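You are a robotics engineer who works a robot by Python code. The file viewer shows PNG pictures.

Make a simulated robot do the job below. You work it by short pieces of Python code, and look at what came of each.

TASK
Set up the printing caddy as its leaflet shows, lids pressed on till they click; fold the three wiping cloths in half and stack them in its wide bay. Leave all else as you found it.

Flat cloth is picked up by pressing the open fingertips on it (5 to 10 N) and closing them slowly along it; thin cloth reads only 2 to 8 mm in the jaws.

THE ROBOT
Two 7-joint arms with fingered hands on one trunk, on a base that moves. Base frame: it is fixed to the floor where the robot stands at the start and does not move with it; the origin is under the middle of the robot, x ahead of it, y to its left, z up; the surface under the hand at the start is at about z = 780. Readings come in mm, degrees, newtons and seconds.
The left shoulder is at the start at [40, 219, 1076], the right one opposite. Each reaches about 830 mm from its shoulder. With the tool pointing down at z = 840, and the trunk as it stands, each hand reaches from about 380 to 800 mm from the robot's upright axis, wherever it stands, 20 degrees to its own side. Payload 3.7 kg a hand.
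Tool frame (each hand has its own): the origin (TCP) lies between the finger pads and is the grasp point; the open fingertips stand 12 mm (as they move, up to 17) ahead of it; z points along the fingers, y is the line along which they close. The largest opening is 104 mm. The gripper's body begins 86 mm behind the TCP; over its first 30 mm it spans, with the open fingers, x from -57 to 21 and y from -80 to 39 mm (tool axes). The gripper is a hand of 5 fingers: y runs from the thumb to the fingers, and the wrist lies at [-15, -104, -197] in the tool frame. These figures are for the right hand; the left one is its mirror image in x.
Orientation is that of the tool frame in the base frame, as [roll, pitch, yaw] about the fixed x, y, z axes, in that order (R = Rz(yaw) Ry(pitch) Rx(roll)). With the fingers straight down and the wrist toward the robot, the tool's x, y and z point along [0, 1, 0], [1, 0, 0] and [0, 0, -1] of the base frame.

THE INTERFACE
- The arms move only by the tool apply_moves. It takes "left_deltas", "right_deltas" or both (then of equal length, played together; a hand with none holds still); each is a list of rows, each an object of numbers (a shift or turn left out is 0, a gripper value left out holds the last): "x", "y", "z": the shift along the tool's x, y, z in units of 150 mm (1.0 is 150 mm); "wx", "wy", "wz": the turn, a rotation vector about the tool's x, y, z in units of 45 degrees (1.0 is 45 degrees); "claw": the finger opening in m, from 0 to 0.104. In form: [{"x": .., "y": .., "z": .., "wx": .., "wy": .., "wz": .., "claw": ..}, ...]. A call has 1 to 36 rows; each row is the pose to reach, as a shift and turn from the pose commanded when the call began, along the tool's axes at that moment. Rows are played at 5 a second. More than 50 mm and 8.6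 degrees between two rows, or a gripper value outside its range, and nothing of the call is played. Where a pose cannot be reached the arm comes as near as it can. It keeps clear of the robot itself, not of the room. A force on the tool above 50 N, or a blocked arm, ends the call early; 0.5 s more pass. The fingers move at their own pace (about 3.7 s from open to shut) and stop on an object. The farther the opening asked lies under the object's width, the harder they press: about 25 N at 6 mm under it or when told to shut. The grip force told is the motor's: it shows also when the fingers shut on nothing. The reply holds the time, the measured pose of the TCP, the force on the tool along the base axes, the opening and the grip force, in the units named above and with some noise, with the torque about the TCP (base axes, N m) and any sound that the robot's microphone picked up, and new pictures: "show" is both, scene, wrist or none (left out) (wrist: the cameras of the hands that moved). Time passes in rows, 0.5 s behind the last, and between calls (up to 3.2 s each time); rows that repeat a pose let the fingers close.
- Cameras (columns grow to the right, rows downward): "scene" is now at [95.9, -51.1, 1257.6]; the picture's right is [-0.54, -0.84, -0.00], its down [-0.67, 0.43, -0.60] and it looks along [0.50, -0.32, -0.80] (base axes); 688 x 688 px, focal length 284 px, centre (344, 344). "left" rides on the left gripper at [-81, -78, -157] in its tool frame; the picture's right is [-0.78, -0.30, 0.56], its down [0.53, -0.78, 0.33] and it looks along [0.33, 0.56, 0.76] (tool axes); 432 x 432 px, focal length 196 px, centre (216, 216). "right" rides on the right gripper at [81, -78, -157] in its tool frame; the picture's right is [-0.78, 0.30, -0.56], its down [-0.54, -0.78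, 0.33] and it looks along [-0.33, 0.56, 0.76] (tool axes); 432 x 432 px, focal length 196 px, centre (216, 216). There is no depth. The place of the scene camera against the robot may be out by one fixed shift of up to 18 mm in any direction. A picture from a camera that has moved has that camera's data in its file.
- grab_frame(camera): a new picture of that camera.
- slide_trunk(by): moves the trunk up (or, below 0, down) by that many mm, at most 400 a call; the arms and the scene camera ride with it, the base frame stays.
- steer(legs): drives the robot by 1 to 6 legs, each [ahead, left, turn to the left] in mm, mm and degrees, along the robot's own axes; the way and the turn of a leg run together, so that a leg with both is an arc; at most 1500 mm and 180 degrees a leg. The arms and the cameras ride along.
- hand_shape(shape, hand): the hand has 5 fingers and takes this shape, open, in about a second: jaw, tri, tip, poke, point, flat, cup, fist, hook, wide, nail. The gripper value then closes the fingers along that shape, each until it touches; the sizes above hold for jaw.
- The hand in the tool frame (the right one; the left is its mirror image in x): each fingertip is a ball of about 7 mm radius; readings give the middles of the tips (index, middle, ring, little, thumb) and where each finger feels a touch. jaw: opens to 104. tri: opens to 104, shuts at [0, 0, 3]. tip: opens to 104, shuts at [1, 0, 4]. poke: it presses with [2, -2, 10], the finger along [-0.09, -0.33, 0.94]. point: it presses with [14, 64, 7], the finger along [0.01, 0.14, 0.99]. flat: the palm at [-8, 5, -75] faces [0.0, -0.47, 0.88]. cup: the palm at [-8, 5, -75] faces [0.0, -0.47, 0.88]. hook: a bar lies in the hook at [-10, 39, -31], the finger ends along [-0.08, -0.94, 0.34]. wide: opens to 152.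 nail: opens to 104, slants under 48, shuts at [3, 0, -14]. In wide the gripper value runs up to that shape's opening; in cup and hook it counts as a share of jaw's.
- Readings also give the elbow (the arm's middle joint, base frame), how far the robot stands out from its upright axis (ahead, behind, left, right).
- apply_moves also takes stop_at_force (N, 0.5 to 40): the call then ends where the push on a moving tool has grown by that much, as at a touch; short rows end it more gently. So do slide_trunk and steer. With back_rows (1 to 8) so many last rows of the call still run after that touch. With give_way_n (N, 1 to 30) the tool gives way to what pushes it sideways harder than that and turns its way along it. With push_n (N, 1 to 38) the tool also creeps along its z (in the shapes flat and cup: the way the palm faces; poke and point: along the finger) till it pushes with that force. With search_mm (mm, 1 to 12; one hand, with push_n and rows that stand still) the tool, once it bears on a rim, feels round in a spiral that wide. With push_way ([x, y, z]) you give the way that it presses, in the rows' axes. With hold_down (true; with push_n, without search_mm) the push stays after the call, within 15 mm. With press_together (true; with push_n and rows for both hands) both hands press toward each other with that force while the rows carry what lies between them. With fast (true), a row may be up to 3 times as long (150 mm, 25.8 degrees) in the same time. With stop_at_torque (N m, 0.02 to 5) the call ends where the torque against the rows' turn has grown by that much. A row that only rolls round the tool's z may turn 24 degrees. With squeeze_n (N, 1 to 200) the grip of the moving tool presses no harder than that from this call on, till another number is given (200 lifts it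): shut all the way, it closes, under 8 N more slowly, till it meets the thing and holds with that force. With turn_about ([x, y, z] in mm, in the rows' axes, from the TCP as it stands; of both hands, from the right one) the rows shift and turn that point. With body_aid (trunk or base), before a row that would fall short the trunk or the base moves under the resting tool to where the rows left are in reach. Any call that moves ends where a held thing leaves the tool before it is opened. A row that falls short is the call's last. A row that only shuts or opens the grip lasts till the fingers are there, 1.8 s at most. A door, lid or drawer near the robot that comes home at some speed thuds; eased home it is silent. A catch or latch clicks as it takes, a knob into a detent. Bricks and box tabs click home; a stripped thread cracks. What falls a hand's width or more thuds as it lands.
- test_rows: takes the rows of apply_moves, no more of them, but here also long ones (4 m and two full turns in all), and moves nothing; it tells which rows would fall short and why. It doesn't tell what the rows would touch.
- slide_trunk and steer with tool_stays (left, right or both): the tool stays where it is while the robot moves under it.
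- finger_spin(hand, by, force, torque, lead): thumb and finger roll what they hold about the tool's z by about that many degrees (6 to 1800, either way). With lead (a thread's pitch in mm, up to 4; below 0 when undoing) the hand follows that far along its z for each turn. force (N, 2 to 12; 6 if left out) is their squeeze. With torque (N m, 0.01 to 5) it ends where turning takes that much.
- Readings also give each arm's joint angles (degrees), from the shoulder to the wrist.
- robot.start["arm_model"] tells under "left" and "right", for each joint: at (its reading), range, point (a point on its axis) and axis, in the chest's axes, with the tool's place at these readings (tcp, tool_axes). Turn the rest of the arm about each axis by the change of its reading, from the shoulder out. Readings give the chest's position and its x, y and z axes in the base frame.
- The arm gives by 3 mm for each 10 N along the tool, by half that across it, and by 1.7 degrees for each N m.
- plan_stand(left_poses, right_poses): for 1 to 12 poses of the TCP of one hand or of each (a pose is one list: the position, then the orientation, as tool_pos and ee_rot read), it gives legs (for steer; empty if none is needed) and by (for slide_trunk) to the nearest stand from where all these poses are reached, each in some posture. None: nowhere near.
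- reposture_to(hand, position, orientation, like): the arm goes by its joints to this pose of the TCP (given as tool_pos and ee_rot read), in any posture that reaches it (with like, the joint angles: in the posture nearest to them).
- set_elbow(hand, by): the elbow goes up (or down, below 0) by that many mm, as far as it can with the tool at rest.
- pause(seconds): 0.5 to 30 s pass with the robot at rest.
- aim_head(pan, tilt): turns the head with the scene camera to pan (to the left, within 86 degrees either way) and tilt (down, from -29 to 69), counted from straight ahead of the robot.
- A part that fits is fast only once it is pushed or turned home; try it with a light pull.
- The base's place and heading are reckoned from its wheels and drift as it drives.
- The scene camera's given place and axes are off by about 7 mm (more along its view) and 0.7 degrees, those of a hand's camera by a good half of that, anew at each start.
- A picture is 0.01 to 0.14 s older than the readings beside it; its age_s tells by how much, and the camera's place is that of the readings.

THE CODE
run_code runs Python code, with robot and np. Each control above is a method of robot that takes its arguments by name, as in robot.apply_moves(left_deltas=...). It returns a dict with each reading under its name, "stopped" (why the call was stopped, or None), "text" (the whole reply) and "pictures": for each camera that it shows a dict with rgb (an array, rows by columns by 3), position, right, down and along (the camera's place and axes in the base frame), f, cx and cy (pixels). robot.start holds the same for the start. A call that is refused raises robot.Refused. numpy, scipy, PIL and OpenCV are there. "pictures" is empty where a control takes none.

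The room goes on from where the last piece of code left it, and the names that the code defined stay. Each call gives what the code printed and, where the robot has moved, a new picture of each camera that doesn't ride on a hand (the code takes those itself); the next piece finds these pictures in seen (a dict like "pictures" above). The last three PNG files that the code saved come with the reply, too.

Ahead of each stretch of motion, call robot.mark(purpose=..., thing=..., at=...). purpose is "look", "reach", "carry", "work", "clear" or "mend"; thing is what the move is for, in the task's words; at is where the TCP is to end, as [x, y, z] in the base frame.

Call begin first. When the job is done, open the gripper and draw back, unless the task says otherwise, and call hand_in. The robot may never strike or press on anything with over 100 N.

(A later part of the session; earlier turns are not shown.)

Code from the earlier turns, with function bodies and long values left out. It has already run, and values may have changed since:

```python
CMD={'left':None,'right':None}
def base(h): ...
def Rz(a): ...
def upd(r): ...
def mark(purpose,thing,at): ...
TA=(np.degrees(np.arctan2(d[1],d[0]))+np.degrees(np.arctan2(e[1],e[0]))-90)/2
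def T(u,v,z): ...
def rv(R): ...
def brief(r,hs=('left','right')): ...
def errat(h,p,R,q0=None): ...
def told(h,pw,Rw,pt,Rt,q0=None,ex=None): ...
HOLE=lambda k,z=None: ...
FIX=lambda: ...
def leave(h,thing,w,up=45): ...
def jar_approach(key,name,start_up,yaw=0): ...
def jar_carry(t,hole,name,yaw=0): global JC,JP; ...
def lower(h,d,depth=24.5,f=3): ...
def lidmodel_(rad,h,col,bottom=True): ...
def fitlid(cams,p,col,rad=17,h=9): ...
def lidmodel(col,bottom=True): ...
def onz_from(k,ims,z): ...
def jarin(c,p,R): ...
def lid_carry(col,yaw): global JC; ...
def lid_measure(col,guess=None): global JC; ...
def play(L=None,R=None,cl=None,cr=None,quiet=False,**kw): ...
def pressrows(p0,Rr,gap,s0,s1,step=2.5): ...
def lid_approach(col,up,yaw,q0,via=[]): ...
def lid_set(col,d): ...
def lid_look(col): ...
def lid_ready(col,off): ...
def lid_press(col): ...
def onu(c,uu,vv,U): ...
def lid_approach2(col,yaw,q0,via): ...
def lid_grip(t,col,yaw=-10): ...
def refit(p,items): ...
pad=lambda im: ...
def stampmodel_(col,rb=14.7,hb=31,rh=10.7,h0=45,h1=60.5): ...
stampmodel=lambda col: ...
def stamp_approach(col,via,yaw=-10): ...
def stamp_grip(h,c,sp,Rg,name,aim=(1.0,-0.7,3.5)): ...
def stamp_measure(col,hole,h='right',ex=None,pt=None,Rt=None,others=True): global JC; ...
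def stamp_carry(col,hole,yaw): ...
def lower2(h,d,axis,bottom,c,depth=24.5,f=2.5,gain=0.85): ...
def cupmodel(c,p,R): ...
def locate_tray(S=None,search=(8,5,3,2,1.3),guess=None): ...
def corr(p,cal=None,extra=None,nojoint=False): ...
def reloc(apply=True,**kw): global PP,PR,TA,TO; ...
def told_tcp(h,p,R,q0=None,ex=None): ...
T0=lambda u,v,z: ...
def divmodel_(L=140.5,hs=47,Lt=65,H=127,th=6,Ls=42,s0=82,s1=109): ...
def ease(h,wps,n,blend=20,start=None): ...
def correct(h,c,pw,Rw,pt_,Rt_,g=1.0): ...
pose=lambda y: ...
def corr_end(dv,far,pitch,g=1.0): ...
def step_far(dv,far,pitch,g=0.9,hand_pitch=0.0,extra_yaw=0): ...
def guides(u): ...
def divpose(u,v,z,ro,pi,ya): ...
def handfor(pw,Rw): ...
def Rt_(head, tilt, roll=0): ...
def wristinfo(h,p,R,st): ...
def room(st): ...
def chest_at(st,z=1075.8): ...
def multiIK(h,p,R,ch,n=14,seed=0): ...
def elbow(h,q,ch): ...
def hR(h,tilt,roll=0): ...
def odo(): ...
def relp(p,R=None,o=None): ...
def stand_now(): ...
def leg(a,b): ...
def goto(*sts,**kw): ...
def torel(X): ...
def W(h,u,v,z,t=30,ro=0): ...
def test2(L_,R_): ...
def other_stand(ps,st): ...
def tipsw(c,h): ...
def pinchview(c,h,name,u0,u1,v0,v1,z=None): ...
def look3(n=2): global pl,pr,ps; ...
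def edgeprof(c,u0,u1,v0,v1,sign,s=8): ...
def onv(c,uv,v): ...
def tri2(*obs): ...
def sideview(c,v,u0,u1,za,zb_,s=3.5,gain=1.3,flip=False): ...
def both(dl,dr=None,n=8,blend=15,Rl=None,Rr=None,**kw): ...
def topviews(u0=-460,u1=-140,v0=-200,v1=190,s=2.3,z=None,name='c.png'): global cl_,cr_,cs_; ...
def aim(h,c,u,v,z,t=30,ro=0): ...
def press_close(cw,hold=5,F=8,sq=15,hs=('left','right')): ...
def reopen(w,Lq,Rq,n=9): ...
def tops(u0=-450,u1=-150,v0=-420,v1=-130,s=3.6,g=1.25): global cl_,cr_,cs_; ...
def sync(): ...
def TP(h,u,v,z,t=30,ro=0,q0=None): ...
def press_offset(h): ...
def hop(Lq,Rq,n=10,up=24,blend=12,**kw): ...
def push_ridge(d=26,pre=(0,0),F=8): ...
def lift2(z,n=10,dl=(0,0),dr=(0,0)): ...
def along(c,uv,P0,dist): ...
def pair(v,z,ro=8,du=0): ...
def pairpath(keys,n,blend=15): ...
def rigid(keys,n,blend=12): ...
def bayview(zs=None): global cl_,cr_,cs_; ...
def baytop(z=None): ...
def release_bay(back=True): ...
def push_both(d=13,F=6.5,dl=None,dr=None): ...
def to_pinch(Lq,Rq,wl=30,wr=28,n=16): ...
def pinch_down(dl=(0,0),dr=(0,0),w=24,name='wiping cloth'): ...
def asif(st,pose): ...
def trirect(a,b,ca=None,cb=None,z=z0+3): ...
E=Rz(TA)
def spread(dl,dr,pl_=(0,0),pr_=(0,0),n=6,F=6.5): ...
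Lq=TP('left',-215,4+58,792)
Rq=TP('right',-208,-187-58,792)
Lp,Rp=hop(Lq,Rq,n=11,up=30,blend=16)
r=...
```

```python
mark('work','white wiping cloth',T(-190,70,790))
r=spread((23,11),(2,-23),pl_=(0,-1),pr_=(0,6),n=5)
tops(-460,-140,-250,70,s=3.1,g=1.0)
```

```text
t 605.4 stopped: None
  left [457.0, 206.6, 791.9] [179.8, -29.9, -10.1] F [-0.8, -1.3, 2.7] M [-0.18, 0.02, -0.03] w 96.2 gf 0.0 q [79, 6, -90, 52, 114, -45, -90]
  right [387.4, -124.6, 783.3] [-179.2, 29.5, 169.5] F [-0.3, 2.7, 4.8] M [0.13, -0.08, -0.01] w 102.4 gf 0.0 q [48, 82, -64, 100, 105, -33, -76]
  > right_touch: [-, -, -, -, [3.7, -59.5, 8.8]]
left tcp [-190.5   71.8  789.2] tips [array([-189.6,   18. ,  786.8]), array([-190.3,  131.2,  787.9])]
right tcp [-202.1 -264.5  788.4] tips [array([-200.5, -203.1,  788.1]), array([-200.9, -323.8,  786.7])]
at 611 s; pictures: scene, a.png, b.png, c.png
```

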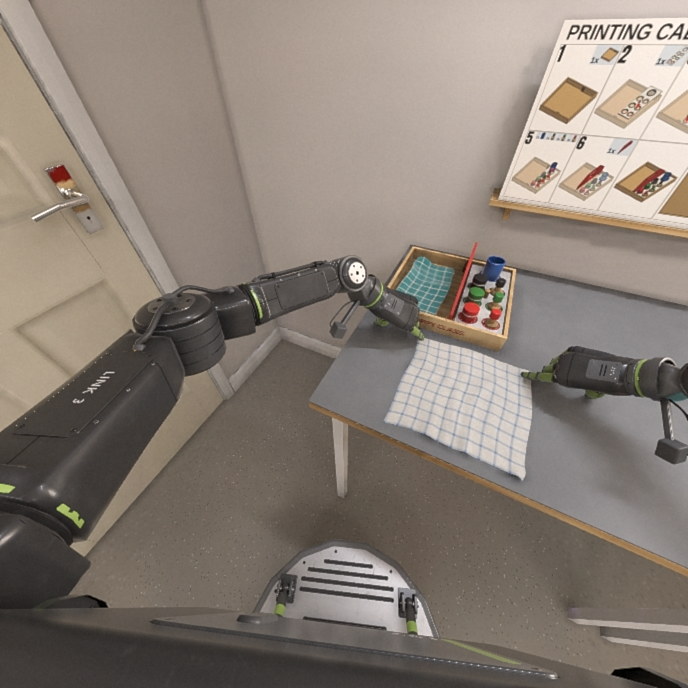

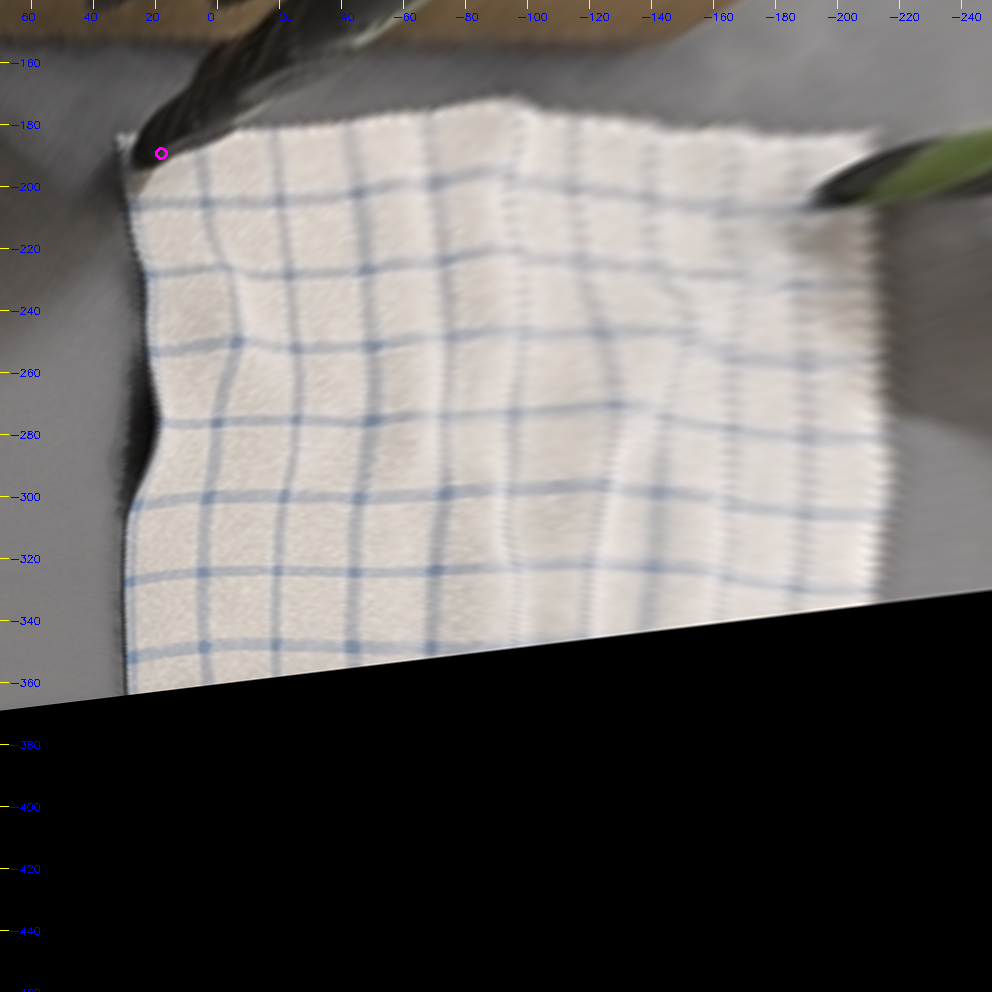

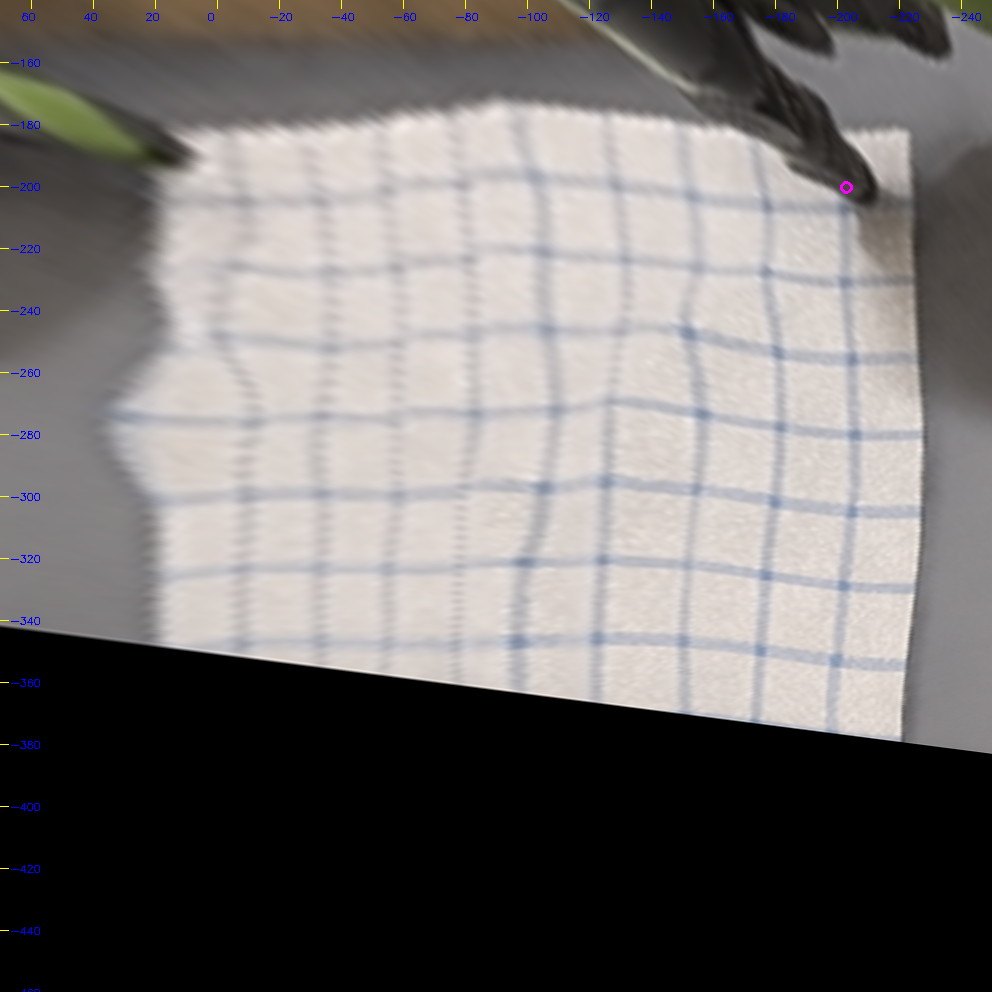

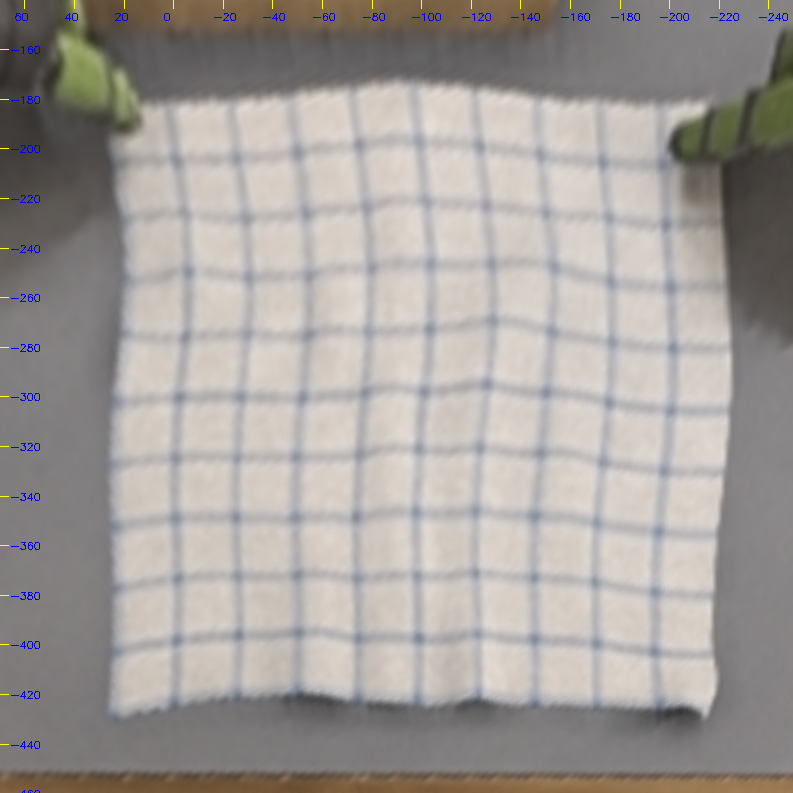

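```python
Lq=TP('left',-246,-97+82,792); Rq=TP('right',-232,-106-82,792)
Lp,Rp=hop(Lq,Rq,n=9,up=24,blend=14)
r=test2(Lp+[TP('left',-242,-31,789),TP('left',-390,-13,792)],Rp+[TP('right',-228,-172,789),TP('right',-374,-183,792)])
if 'every row is in reach' in r['text']:
    mark('reach','white wiping cloth',Lq[0])
    r=play(L=Lp,R=Rp,cl=104,cr=104); sync(); tops(-440,-160,-230,30,s=3.8,g=1.0)
```

```text
every row is in reach
left fingertips at the last pose, as now bent (base frame): [[240.0, 110.0, 790.0], [232.0, 166.0, 838.0], [242.0, 167.0, 854.0], [248.0, 167.0, 865.0], [258.0, 218.0, 792.0]]
right fingertips at the last pose, as now bent (base frame): [[244.0, 44.0, 784.0], [216.0, -16.0, 833.0], [225.0, -20.0, 848.0], [232.0, -22.0, 859.0], [223.0, -74.0, 787.0]]
t 616.1 stopped: None
  left [388.3, 131.3, 794.9] [180.0, -29.8, -10.1] F [0.1, 0.2, 0.2] M [0.0, 0.01, 0.01] w 92.6 gf 0.0 q [84, 6, -100, 72, 100, -33, -62]
  right [370.4, -44.5, 788.1] [-178.7, 29.4, 170.2] F [-0.4, -0.1, 0.4] M [-0.02, -0.03, 0.0] w 98.2 gf 0.0 q [49, 77, -64, 111, 80, -35, -48]
left tcp [-245.4  -14.2  791.2] tips [array([-245. ,  -72.4,  789.2]), array([-244.6,   45.4,  789.9])]
right tcp [-233.9 -189.9  792.1] tips [array([-233. , -130.9,  789.4]), array([-232.3, -249.4,  793.1])]
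at 622 s; pictures: scene, a.png, b.png, c.png
```

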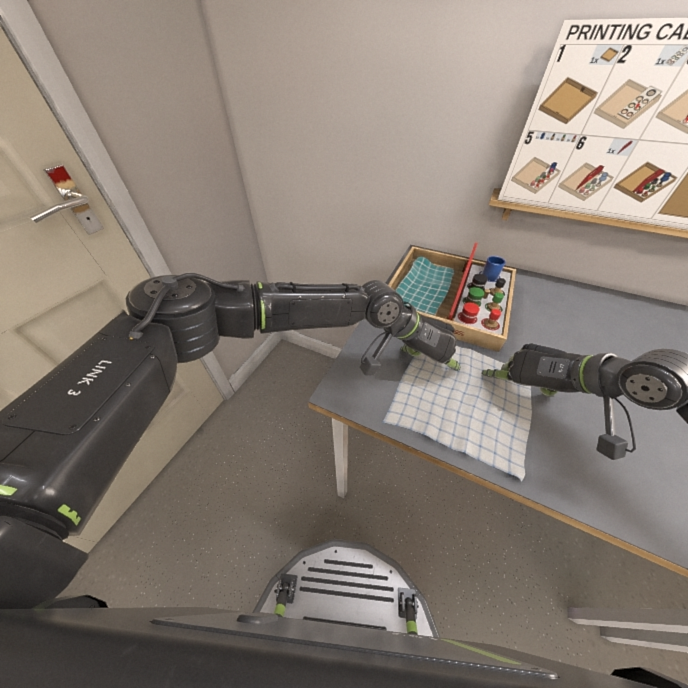

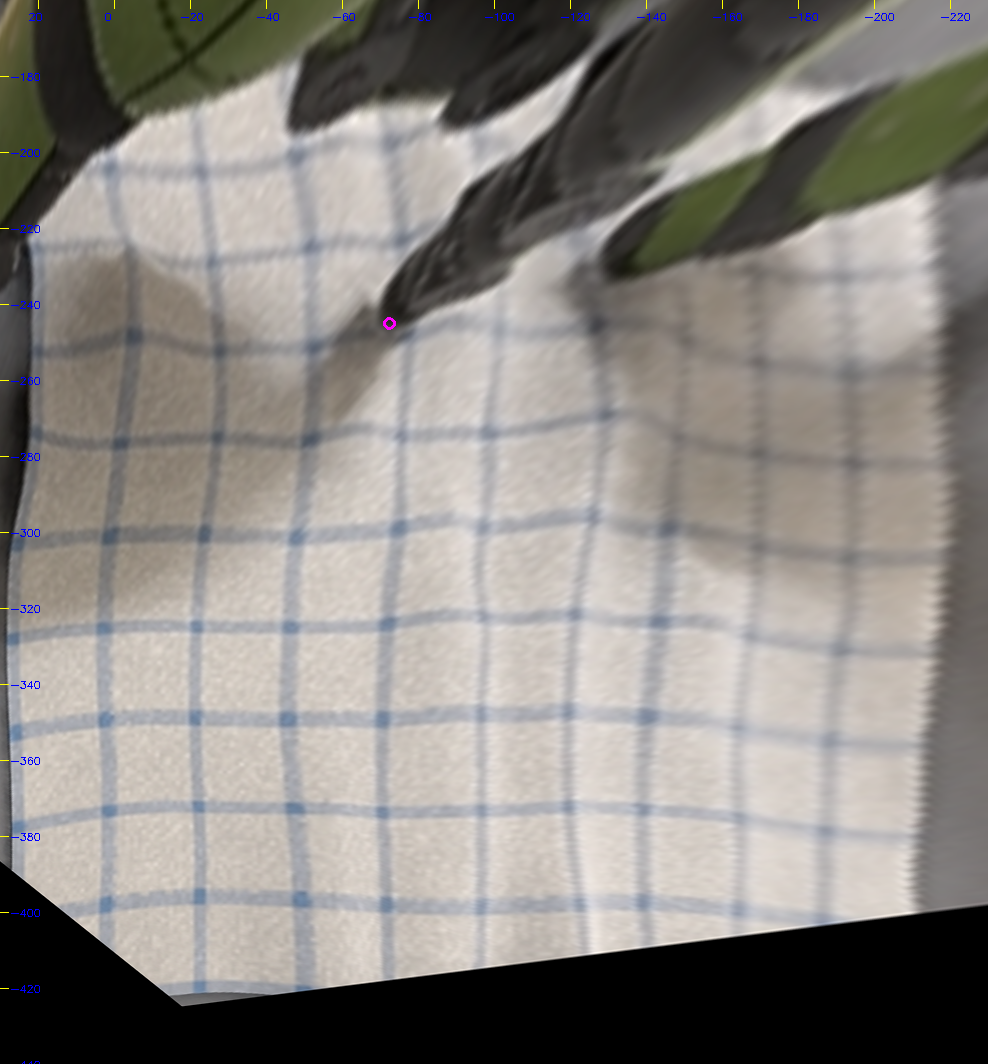

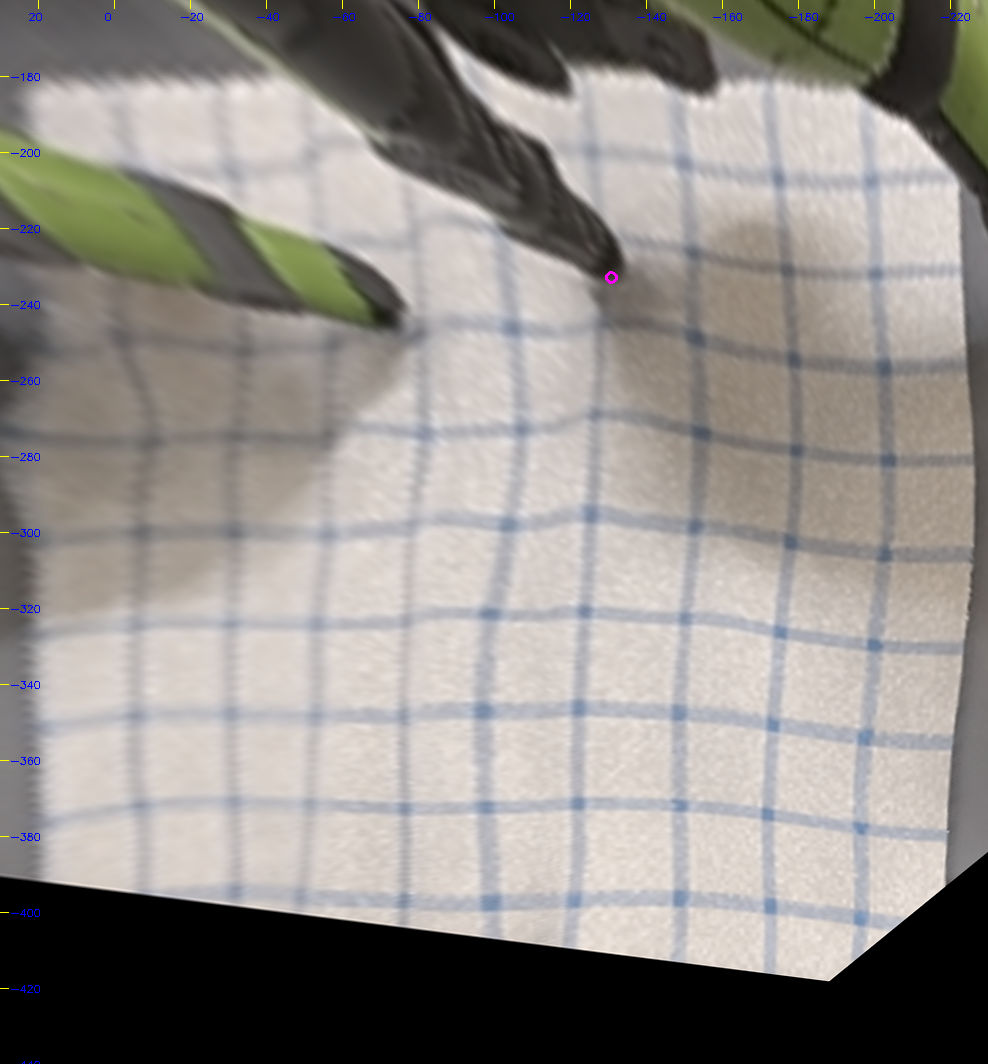

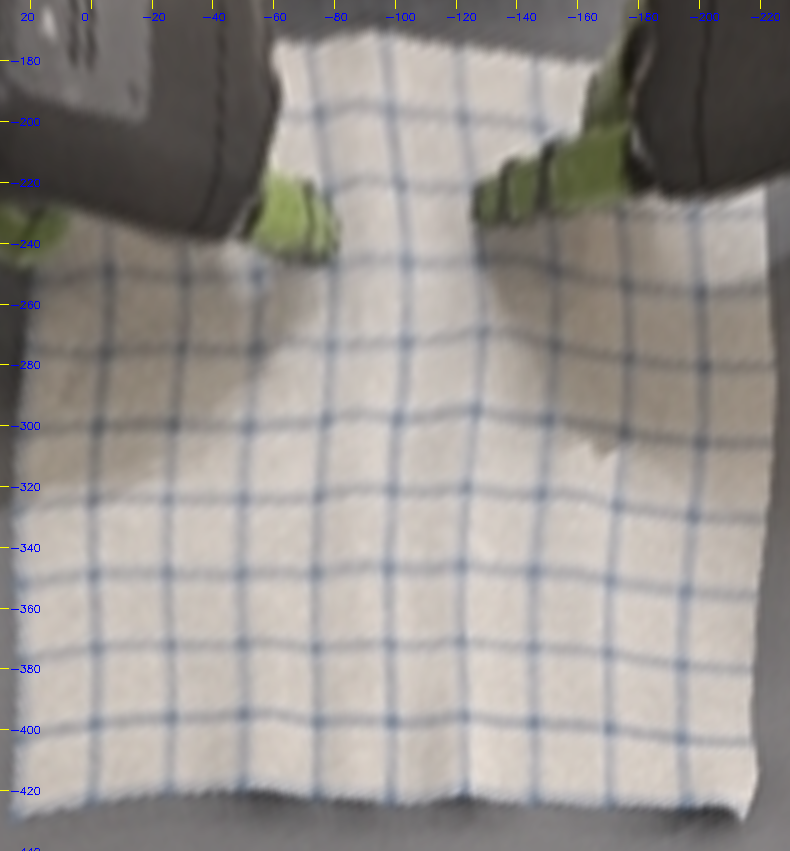

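```python
mark('work','white wiping cloth',T(-242,-34,790))
r=spread((0,-16),(0,16),pl_=(0,-3.5),pr_=(0,2.5),n=4)
tops(-440,-160,-230,30,s=3.8,g=1.0)
```

```text
t 625.0 stopped: None
  left [388.6, 111.3, 790.9] [179.7, -30.4, -9.9] F [-0.6, 1.7, 6.5] M [-0.27, 0.04, 0.0] w 96.0 gf 0.0 q [83, 3, -100, 70, 99, -32, -61]
  right [377.8, -27.3, 784.2] [-179.4, 29.6, 169.8] F [-0.3, -1.8, 5.4] M [0.27, -0.09, -0.03] w 93.8 gf 0.1 q [50, 74, -64, 110, 76, -36, -45]
  > left_touch: [[-2.6, 60.1, 9.5], -, -, -, [-2.7, -60.0, 7.9]]
  > right_touch: [[2.9, 62.9, 6.9], -, -, -, -]
left tcp [-241.2  -35.8  788.8] tips [array([-238.4,  -91.3,  787.4]), array([-240.3,   23.8,  786.9])]
right tcp [-229.9 -168.9  789.5] tips [array([-229.5, -111.2,  787.9]), array([-228.2, -228.4,  789.5])]
at 631 s; pictures: scene, a.png, b.png, c.png
```

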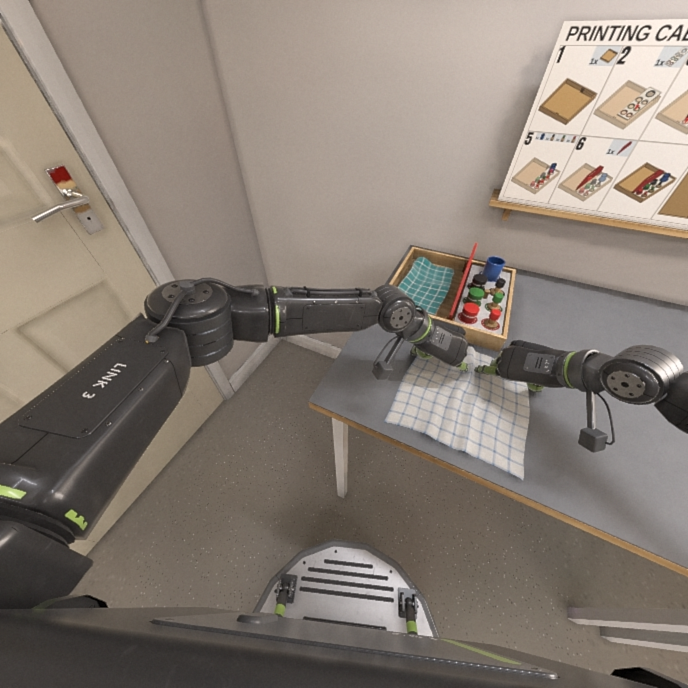

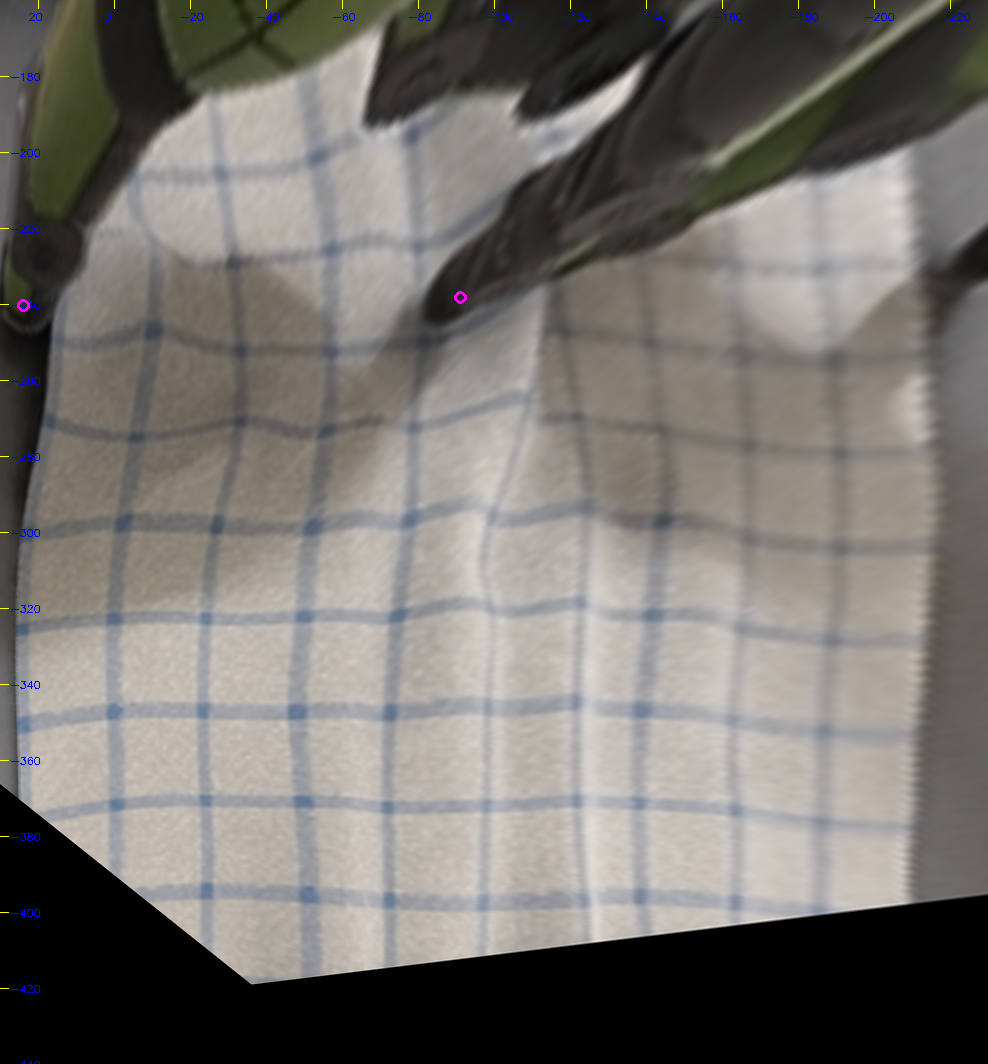

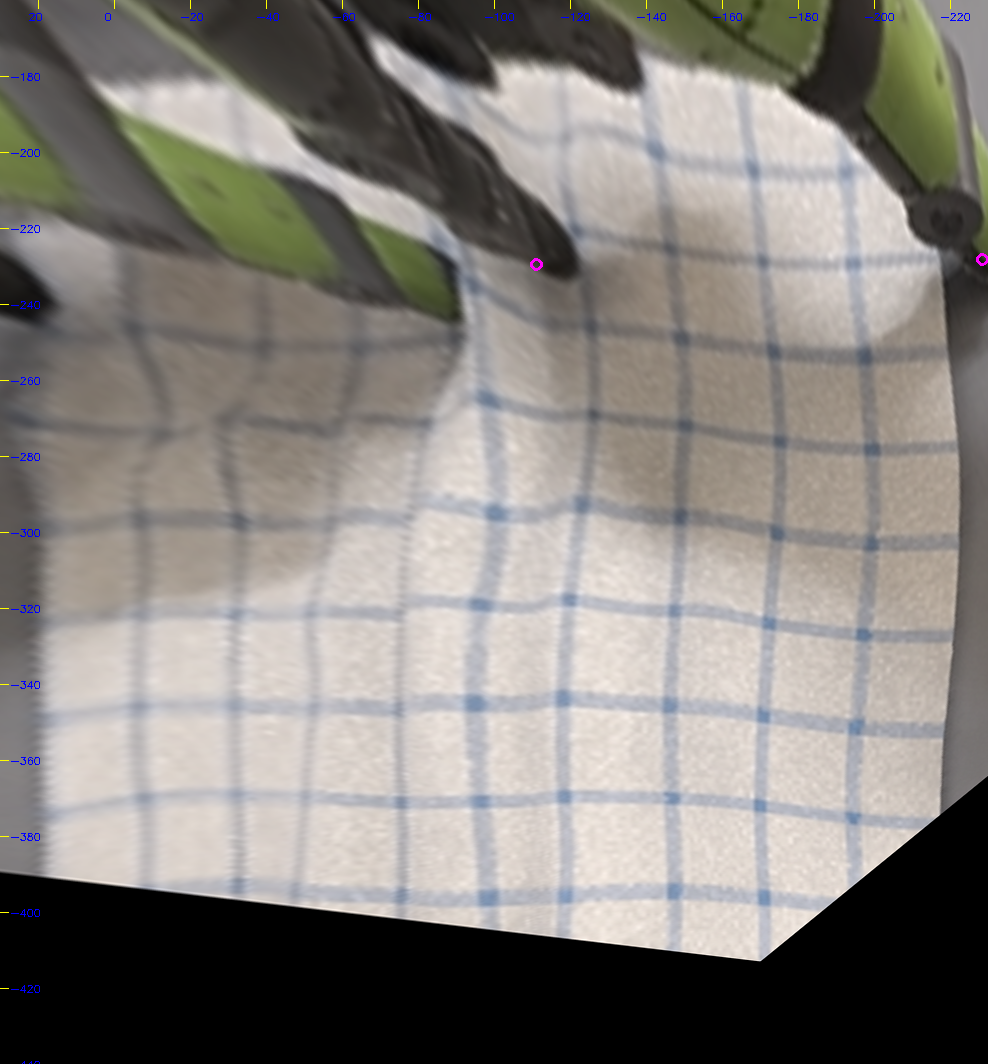

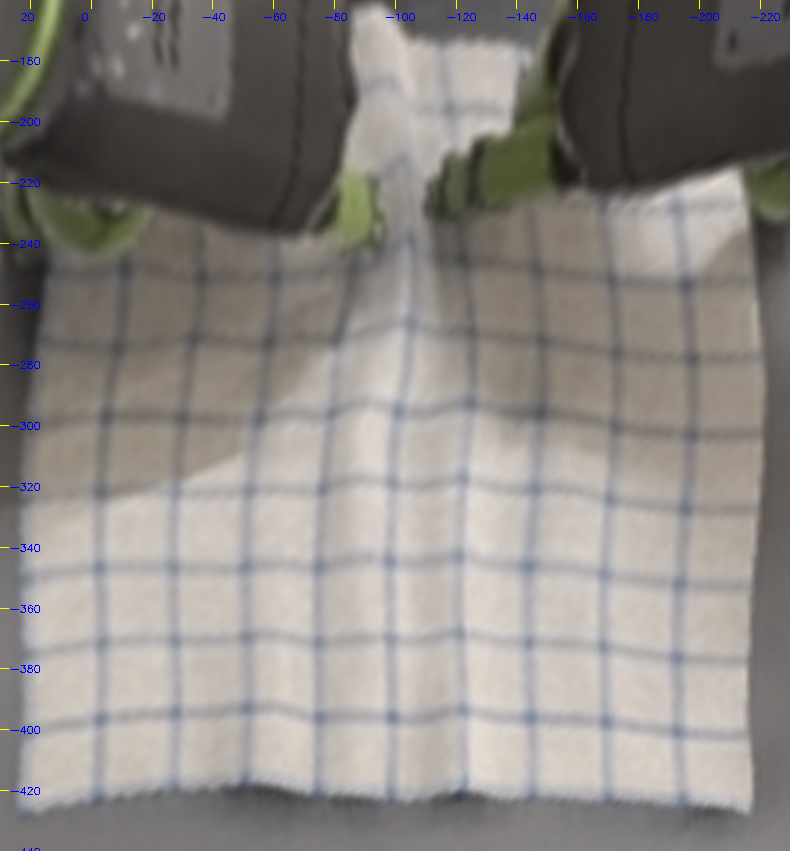

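```python
Lq=TP('left',-392,-73+58,792); Rq=TP('right',-379,-122-58,792)
sync(); out=[]
for h,q,sg in (('left',Lq,1),('right',Rq,-1)):
    a,A=base(h); off=press_offset(h); top=a+E@[0,6*sg,30]
    P_=ease(h,[(top,A),(np.r_[q[0][:2],top[2]-4],q[1]),q],11,blend=14)
    out.append([(p-off*min(1,(i+1)/2),R) for i,(p,R) in enumerate(P_)])
mark('reach','white wiping cloth',Lq[0])
r=play(L=out[0],R=out[1],cl=104,cr=104); sync(); tops(-440,-160,-230,30,s=3.8,g=1.0)
```

```text
t 634.9 stopped: None
  left [242.5, 157.8, 796.3] [-179.6, -30.2, -10.3] F [-0.2, 0.1, 0.2] M [0.02, -0.01, 0.03] w 92.3 gf 0.0 q [87, 20, -108, 112, 56, -31, -11]
  right [227.5, -9.3, 790.8] [-179.3, 30.0, 170.1] F [-0.5, -0.4, 0.4] M [0.03, -0.06, 0.01] w 96.6 gf 0.1 q [40, 91, -70, 141, 38, -30, -6]
left tcp [-393.5  -14.   793.4] tips [array([-392.6,  -71.9,  791.5]), array([-392.5,   45.1,  791.4])]
right tcp [-380.2 -180.6  793.9] tips [array([-379.1, -122.8,  791.2]), array([-379.6, -240.6,  793.7])]
at 641 s; pictures: scene, a.png, b.png, c.png
```

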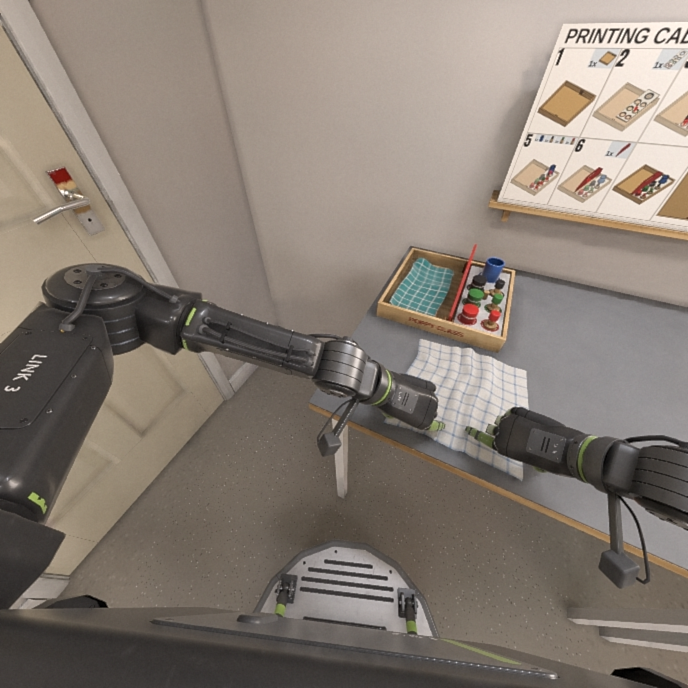

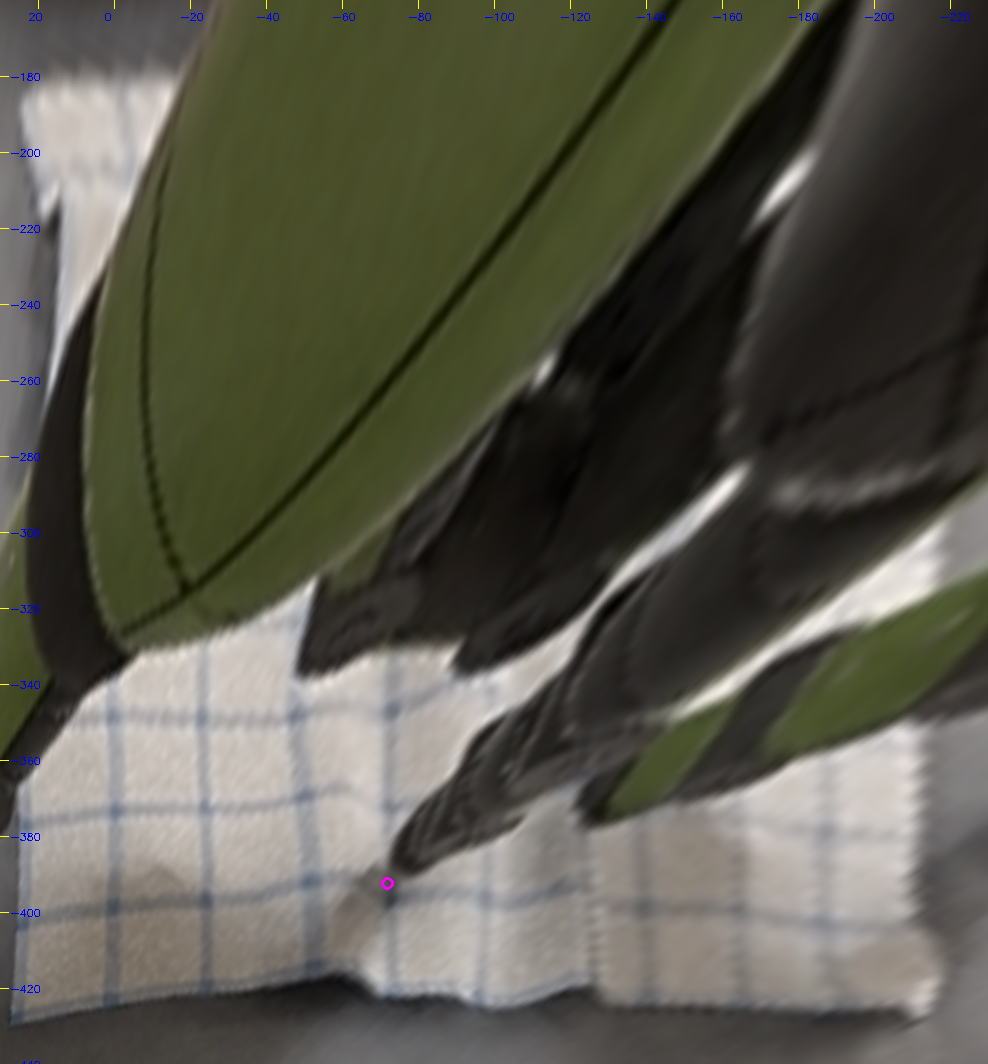

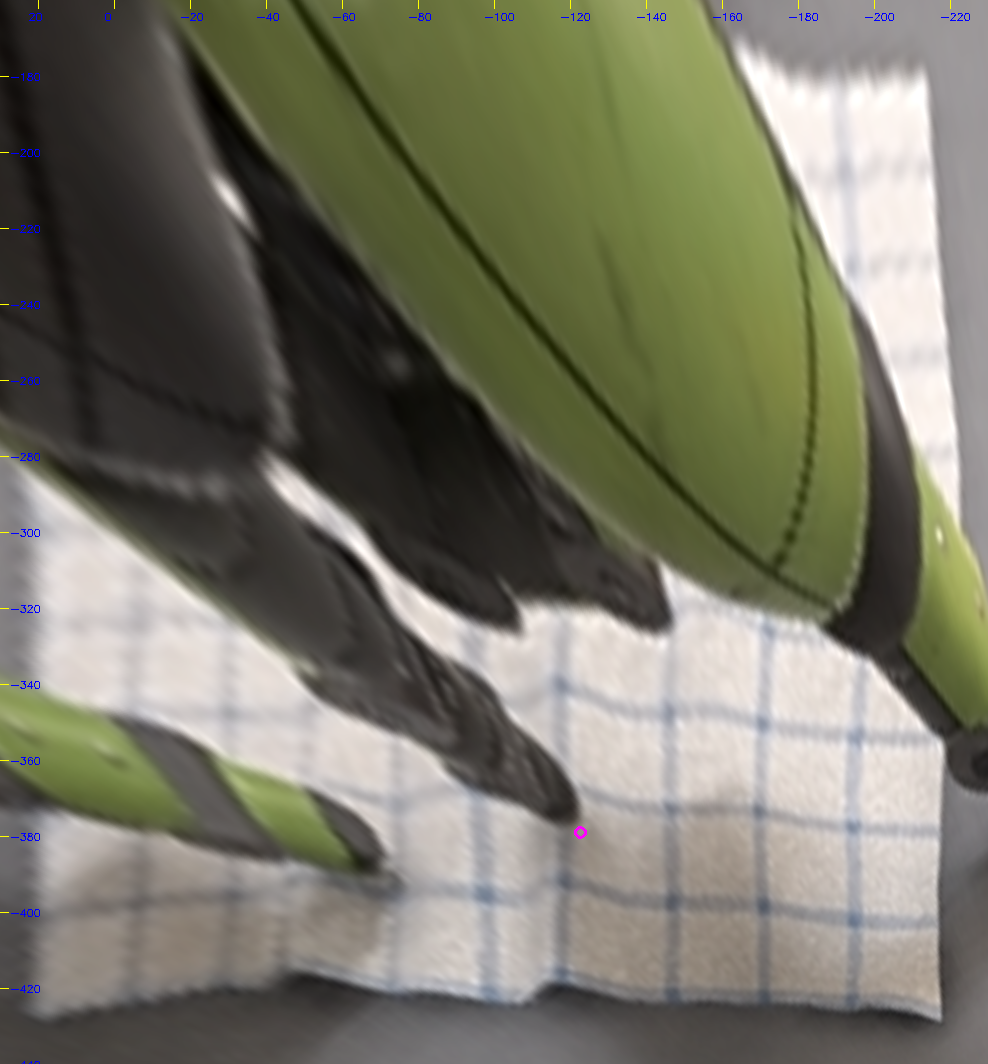

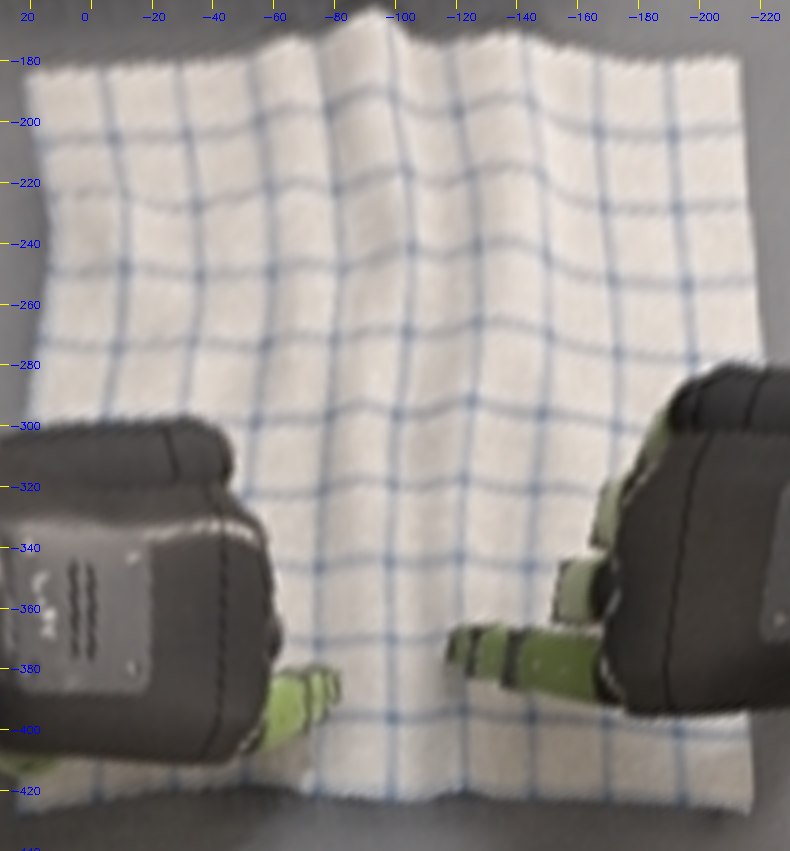

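```python
mark('work','white wiping cloth',T(-388,-36,790))
sync(); (a,A),(b,B)=base('left'),base('right')
s=[0,0,0,0,0.2,0.42,0.64,0.84,1,1]
a=a+E@[0,0,-1.5]; b=b+E@[0,0,-1.5]
r=play(L=[(a+E@[0,-20*x,0],A) for x in s],R=[(b+E@[0,20*x,0],B) for x in s],push_n=8.5); sync()
tops(-440,-160,-230,30,s=3.8,g=1.0)
```

```text
t 643.9 stopped: None
  left [243.5, 136.7, 791.7] [179.2, -30.6, -9.8] F [-0.4, 5.1, 11.0] M [-0.39, 0.05, 0.0] w 88.5 gf 0.0 q [85, 17, -106, 109, 54, -32, -10]
  right [234.8, 9.5, 787.9] [179.5, 30.5, 169.7] F [-2.9, -5.4, 11.8] M [0.55, -0.15, 0.09] w 93.9 gf 0.1 q [40, 86, -69, 140, 36, -32, -4]
  > left_touch: [[-3.6, 57.0, 9.9], -, -, -, [-3.3, -64.3, 7.6]]
  > right_touch: [[3.2, 49.7, 12.1], -, -, -, -]
left tcp [-388.3  -35.3  789.1] tips [array([-386.6,  -86.2,  785.7]), array([-388.1,   23.5,  787.4])]
right tcp [-376.6 -161.7  791.5] tips [array([-374.3, -116.5,  788. ]), array([-375.4, -221.7,  788.6])]
at 650 s; pictures: scene, a.png, b.png, c.png
```

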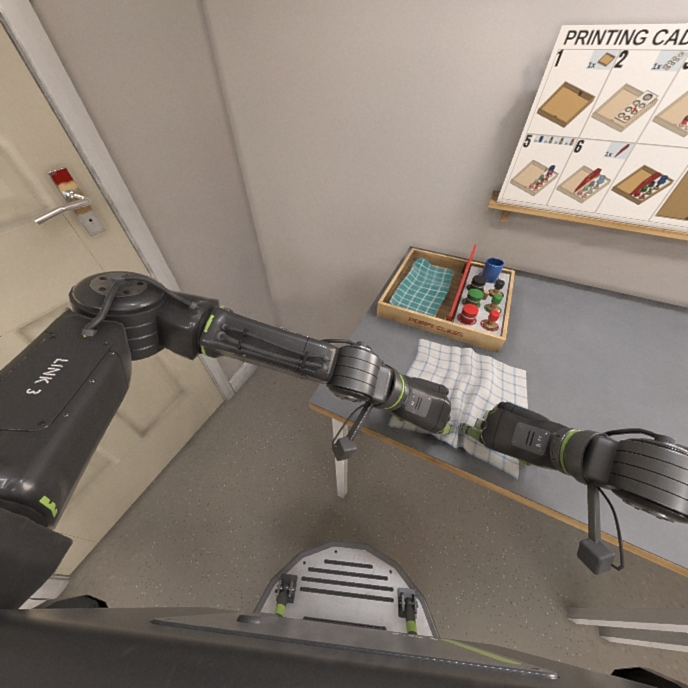

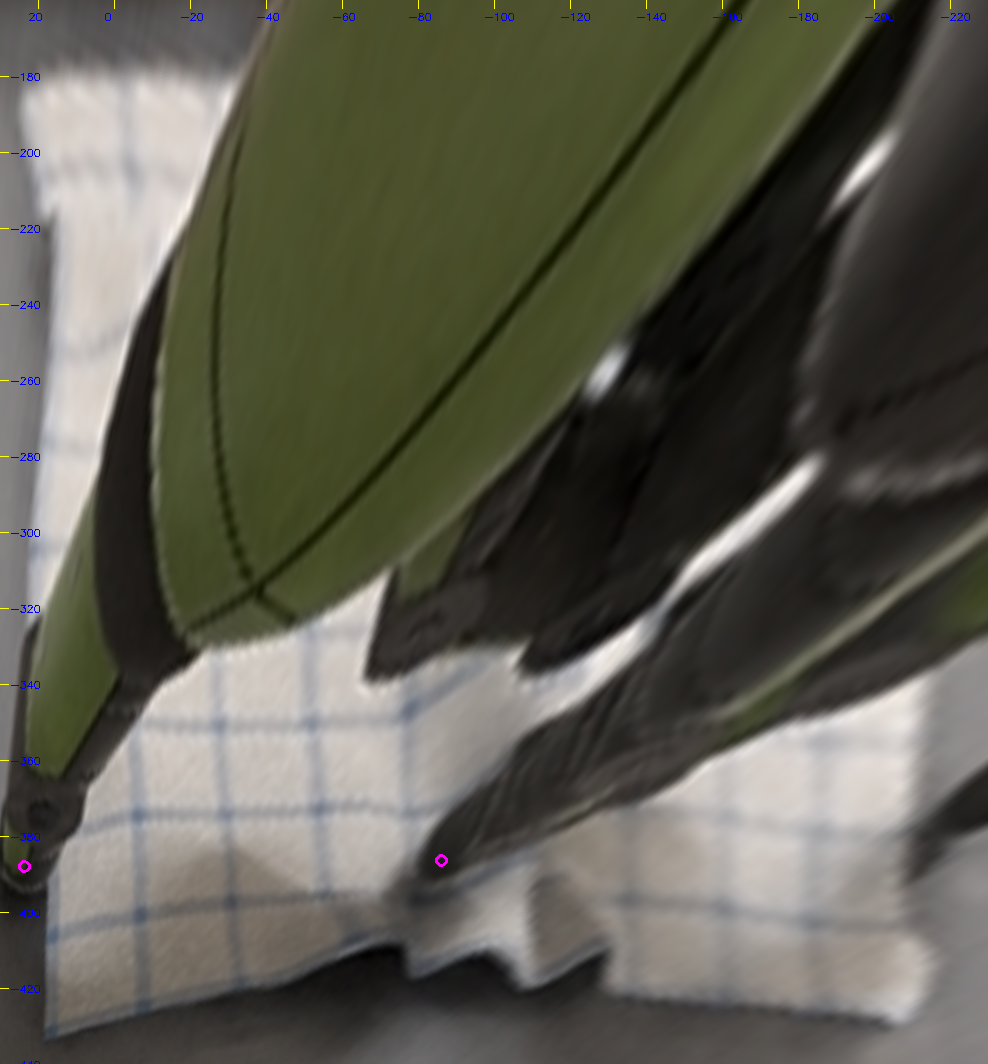

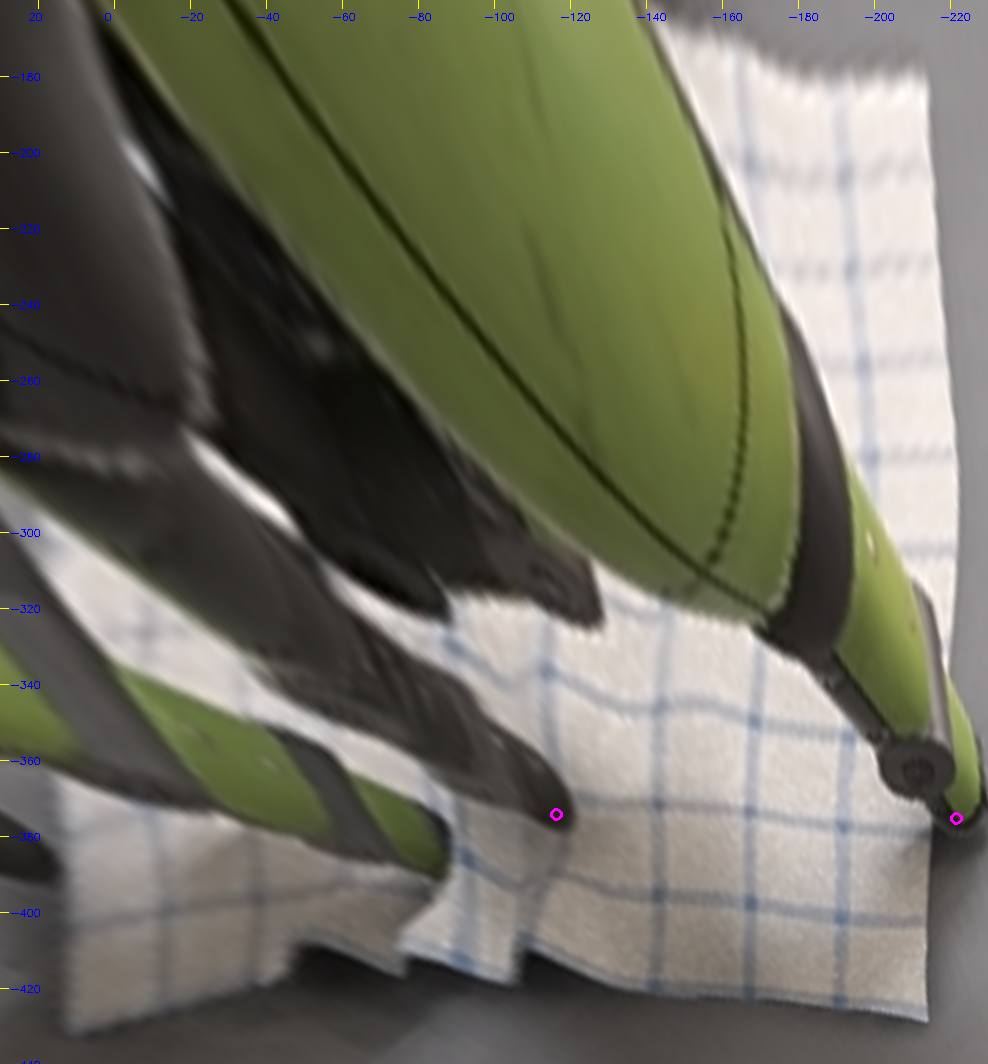

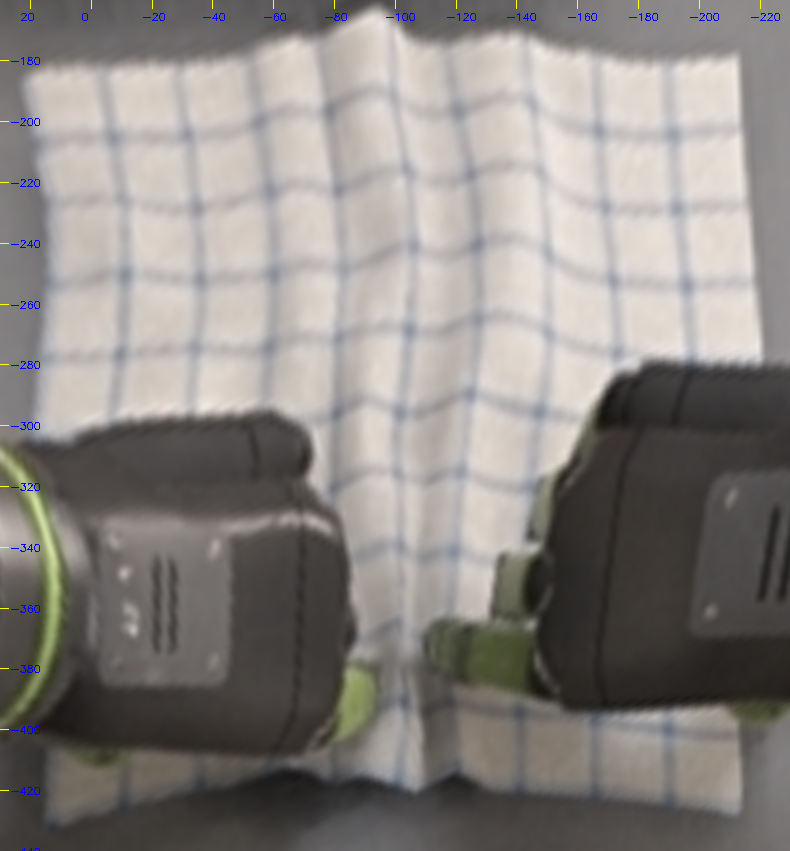

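```python
r=upd(robot.apply_moves(left_deltas=[{}]*6,right_deltas=[{}]*6,push_n=3)); brief(r); CMD['left']=CMD['right']=None; sync()
for h in ('left','right'): print(h,r[h+'_fingertips'][0],r[h+'_fingertips'][4])
tops(-440,-160,-230,30,s=3.8,g=1.0)
```

```text
t 653.9 stopped: None
  left [243.2, 136.6, 792.7] [179.8, -30.5, -9.9] F [2.0, -0.9, 5.0] M [-0.19, -0.05, 0.12] w 86.1 gf 0.0 q [85, 17, -106, 110, 54, -33, -10]
  right [233.7, 9.6, 788.1] [-179.5, 30.2, 169.8] F [0.8, -0.7, 2.8] M [0.13, -0.09, -0.06] w 90.9 gf 0.1 q [40, 86, -69, 141, 36, -34, -4]
  > left_mean force: [1.7, 0.26, 6.5]
  > left_touch: [[-5.0, 56.2, 10.7], -, -, -, [-6.5, -61.7, 9.5]]
  > right_mean force: [-0.02, -2.84, 5.39]
left [-1.2, 51.0, 4.6] [-2.2, -56.5, 0.8]
right [0.4, 52.2, 4.6] [1.2, -60.2, 2.2]
left tcp [-389.3  -34.8  789.6] tips [array([-388. ,  -85.8,  785. ]), array([-390.8,   21.7,  787.8])]
right tcp [-379.1 -160.4  791. ] tips [array([-377.4, -108.2,  786.8]), array([-378.8, -220.6,  788.5])]
at 660 s; pictures: scene, a.png, b.png, c.png
```

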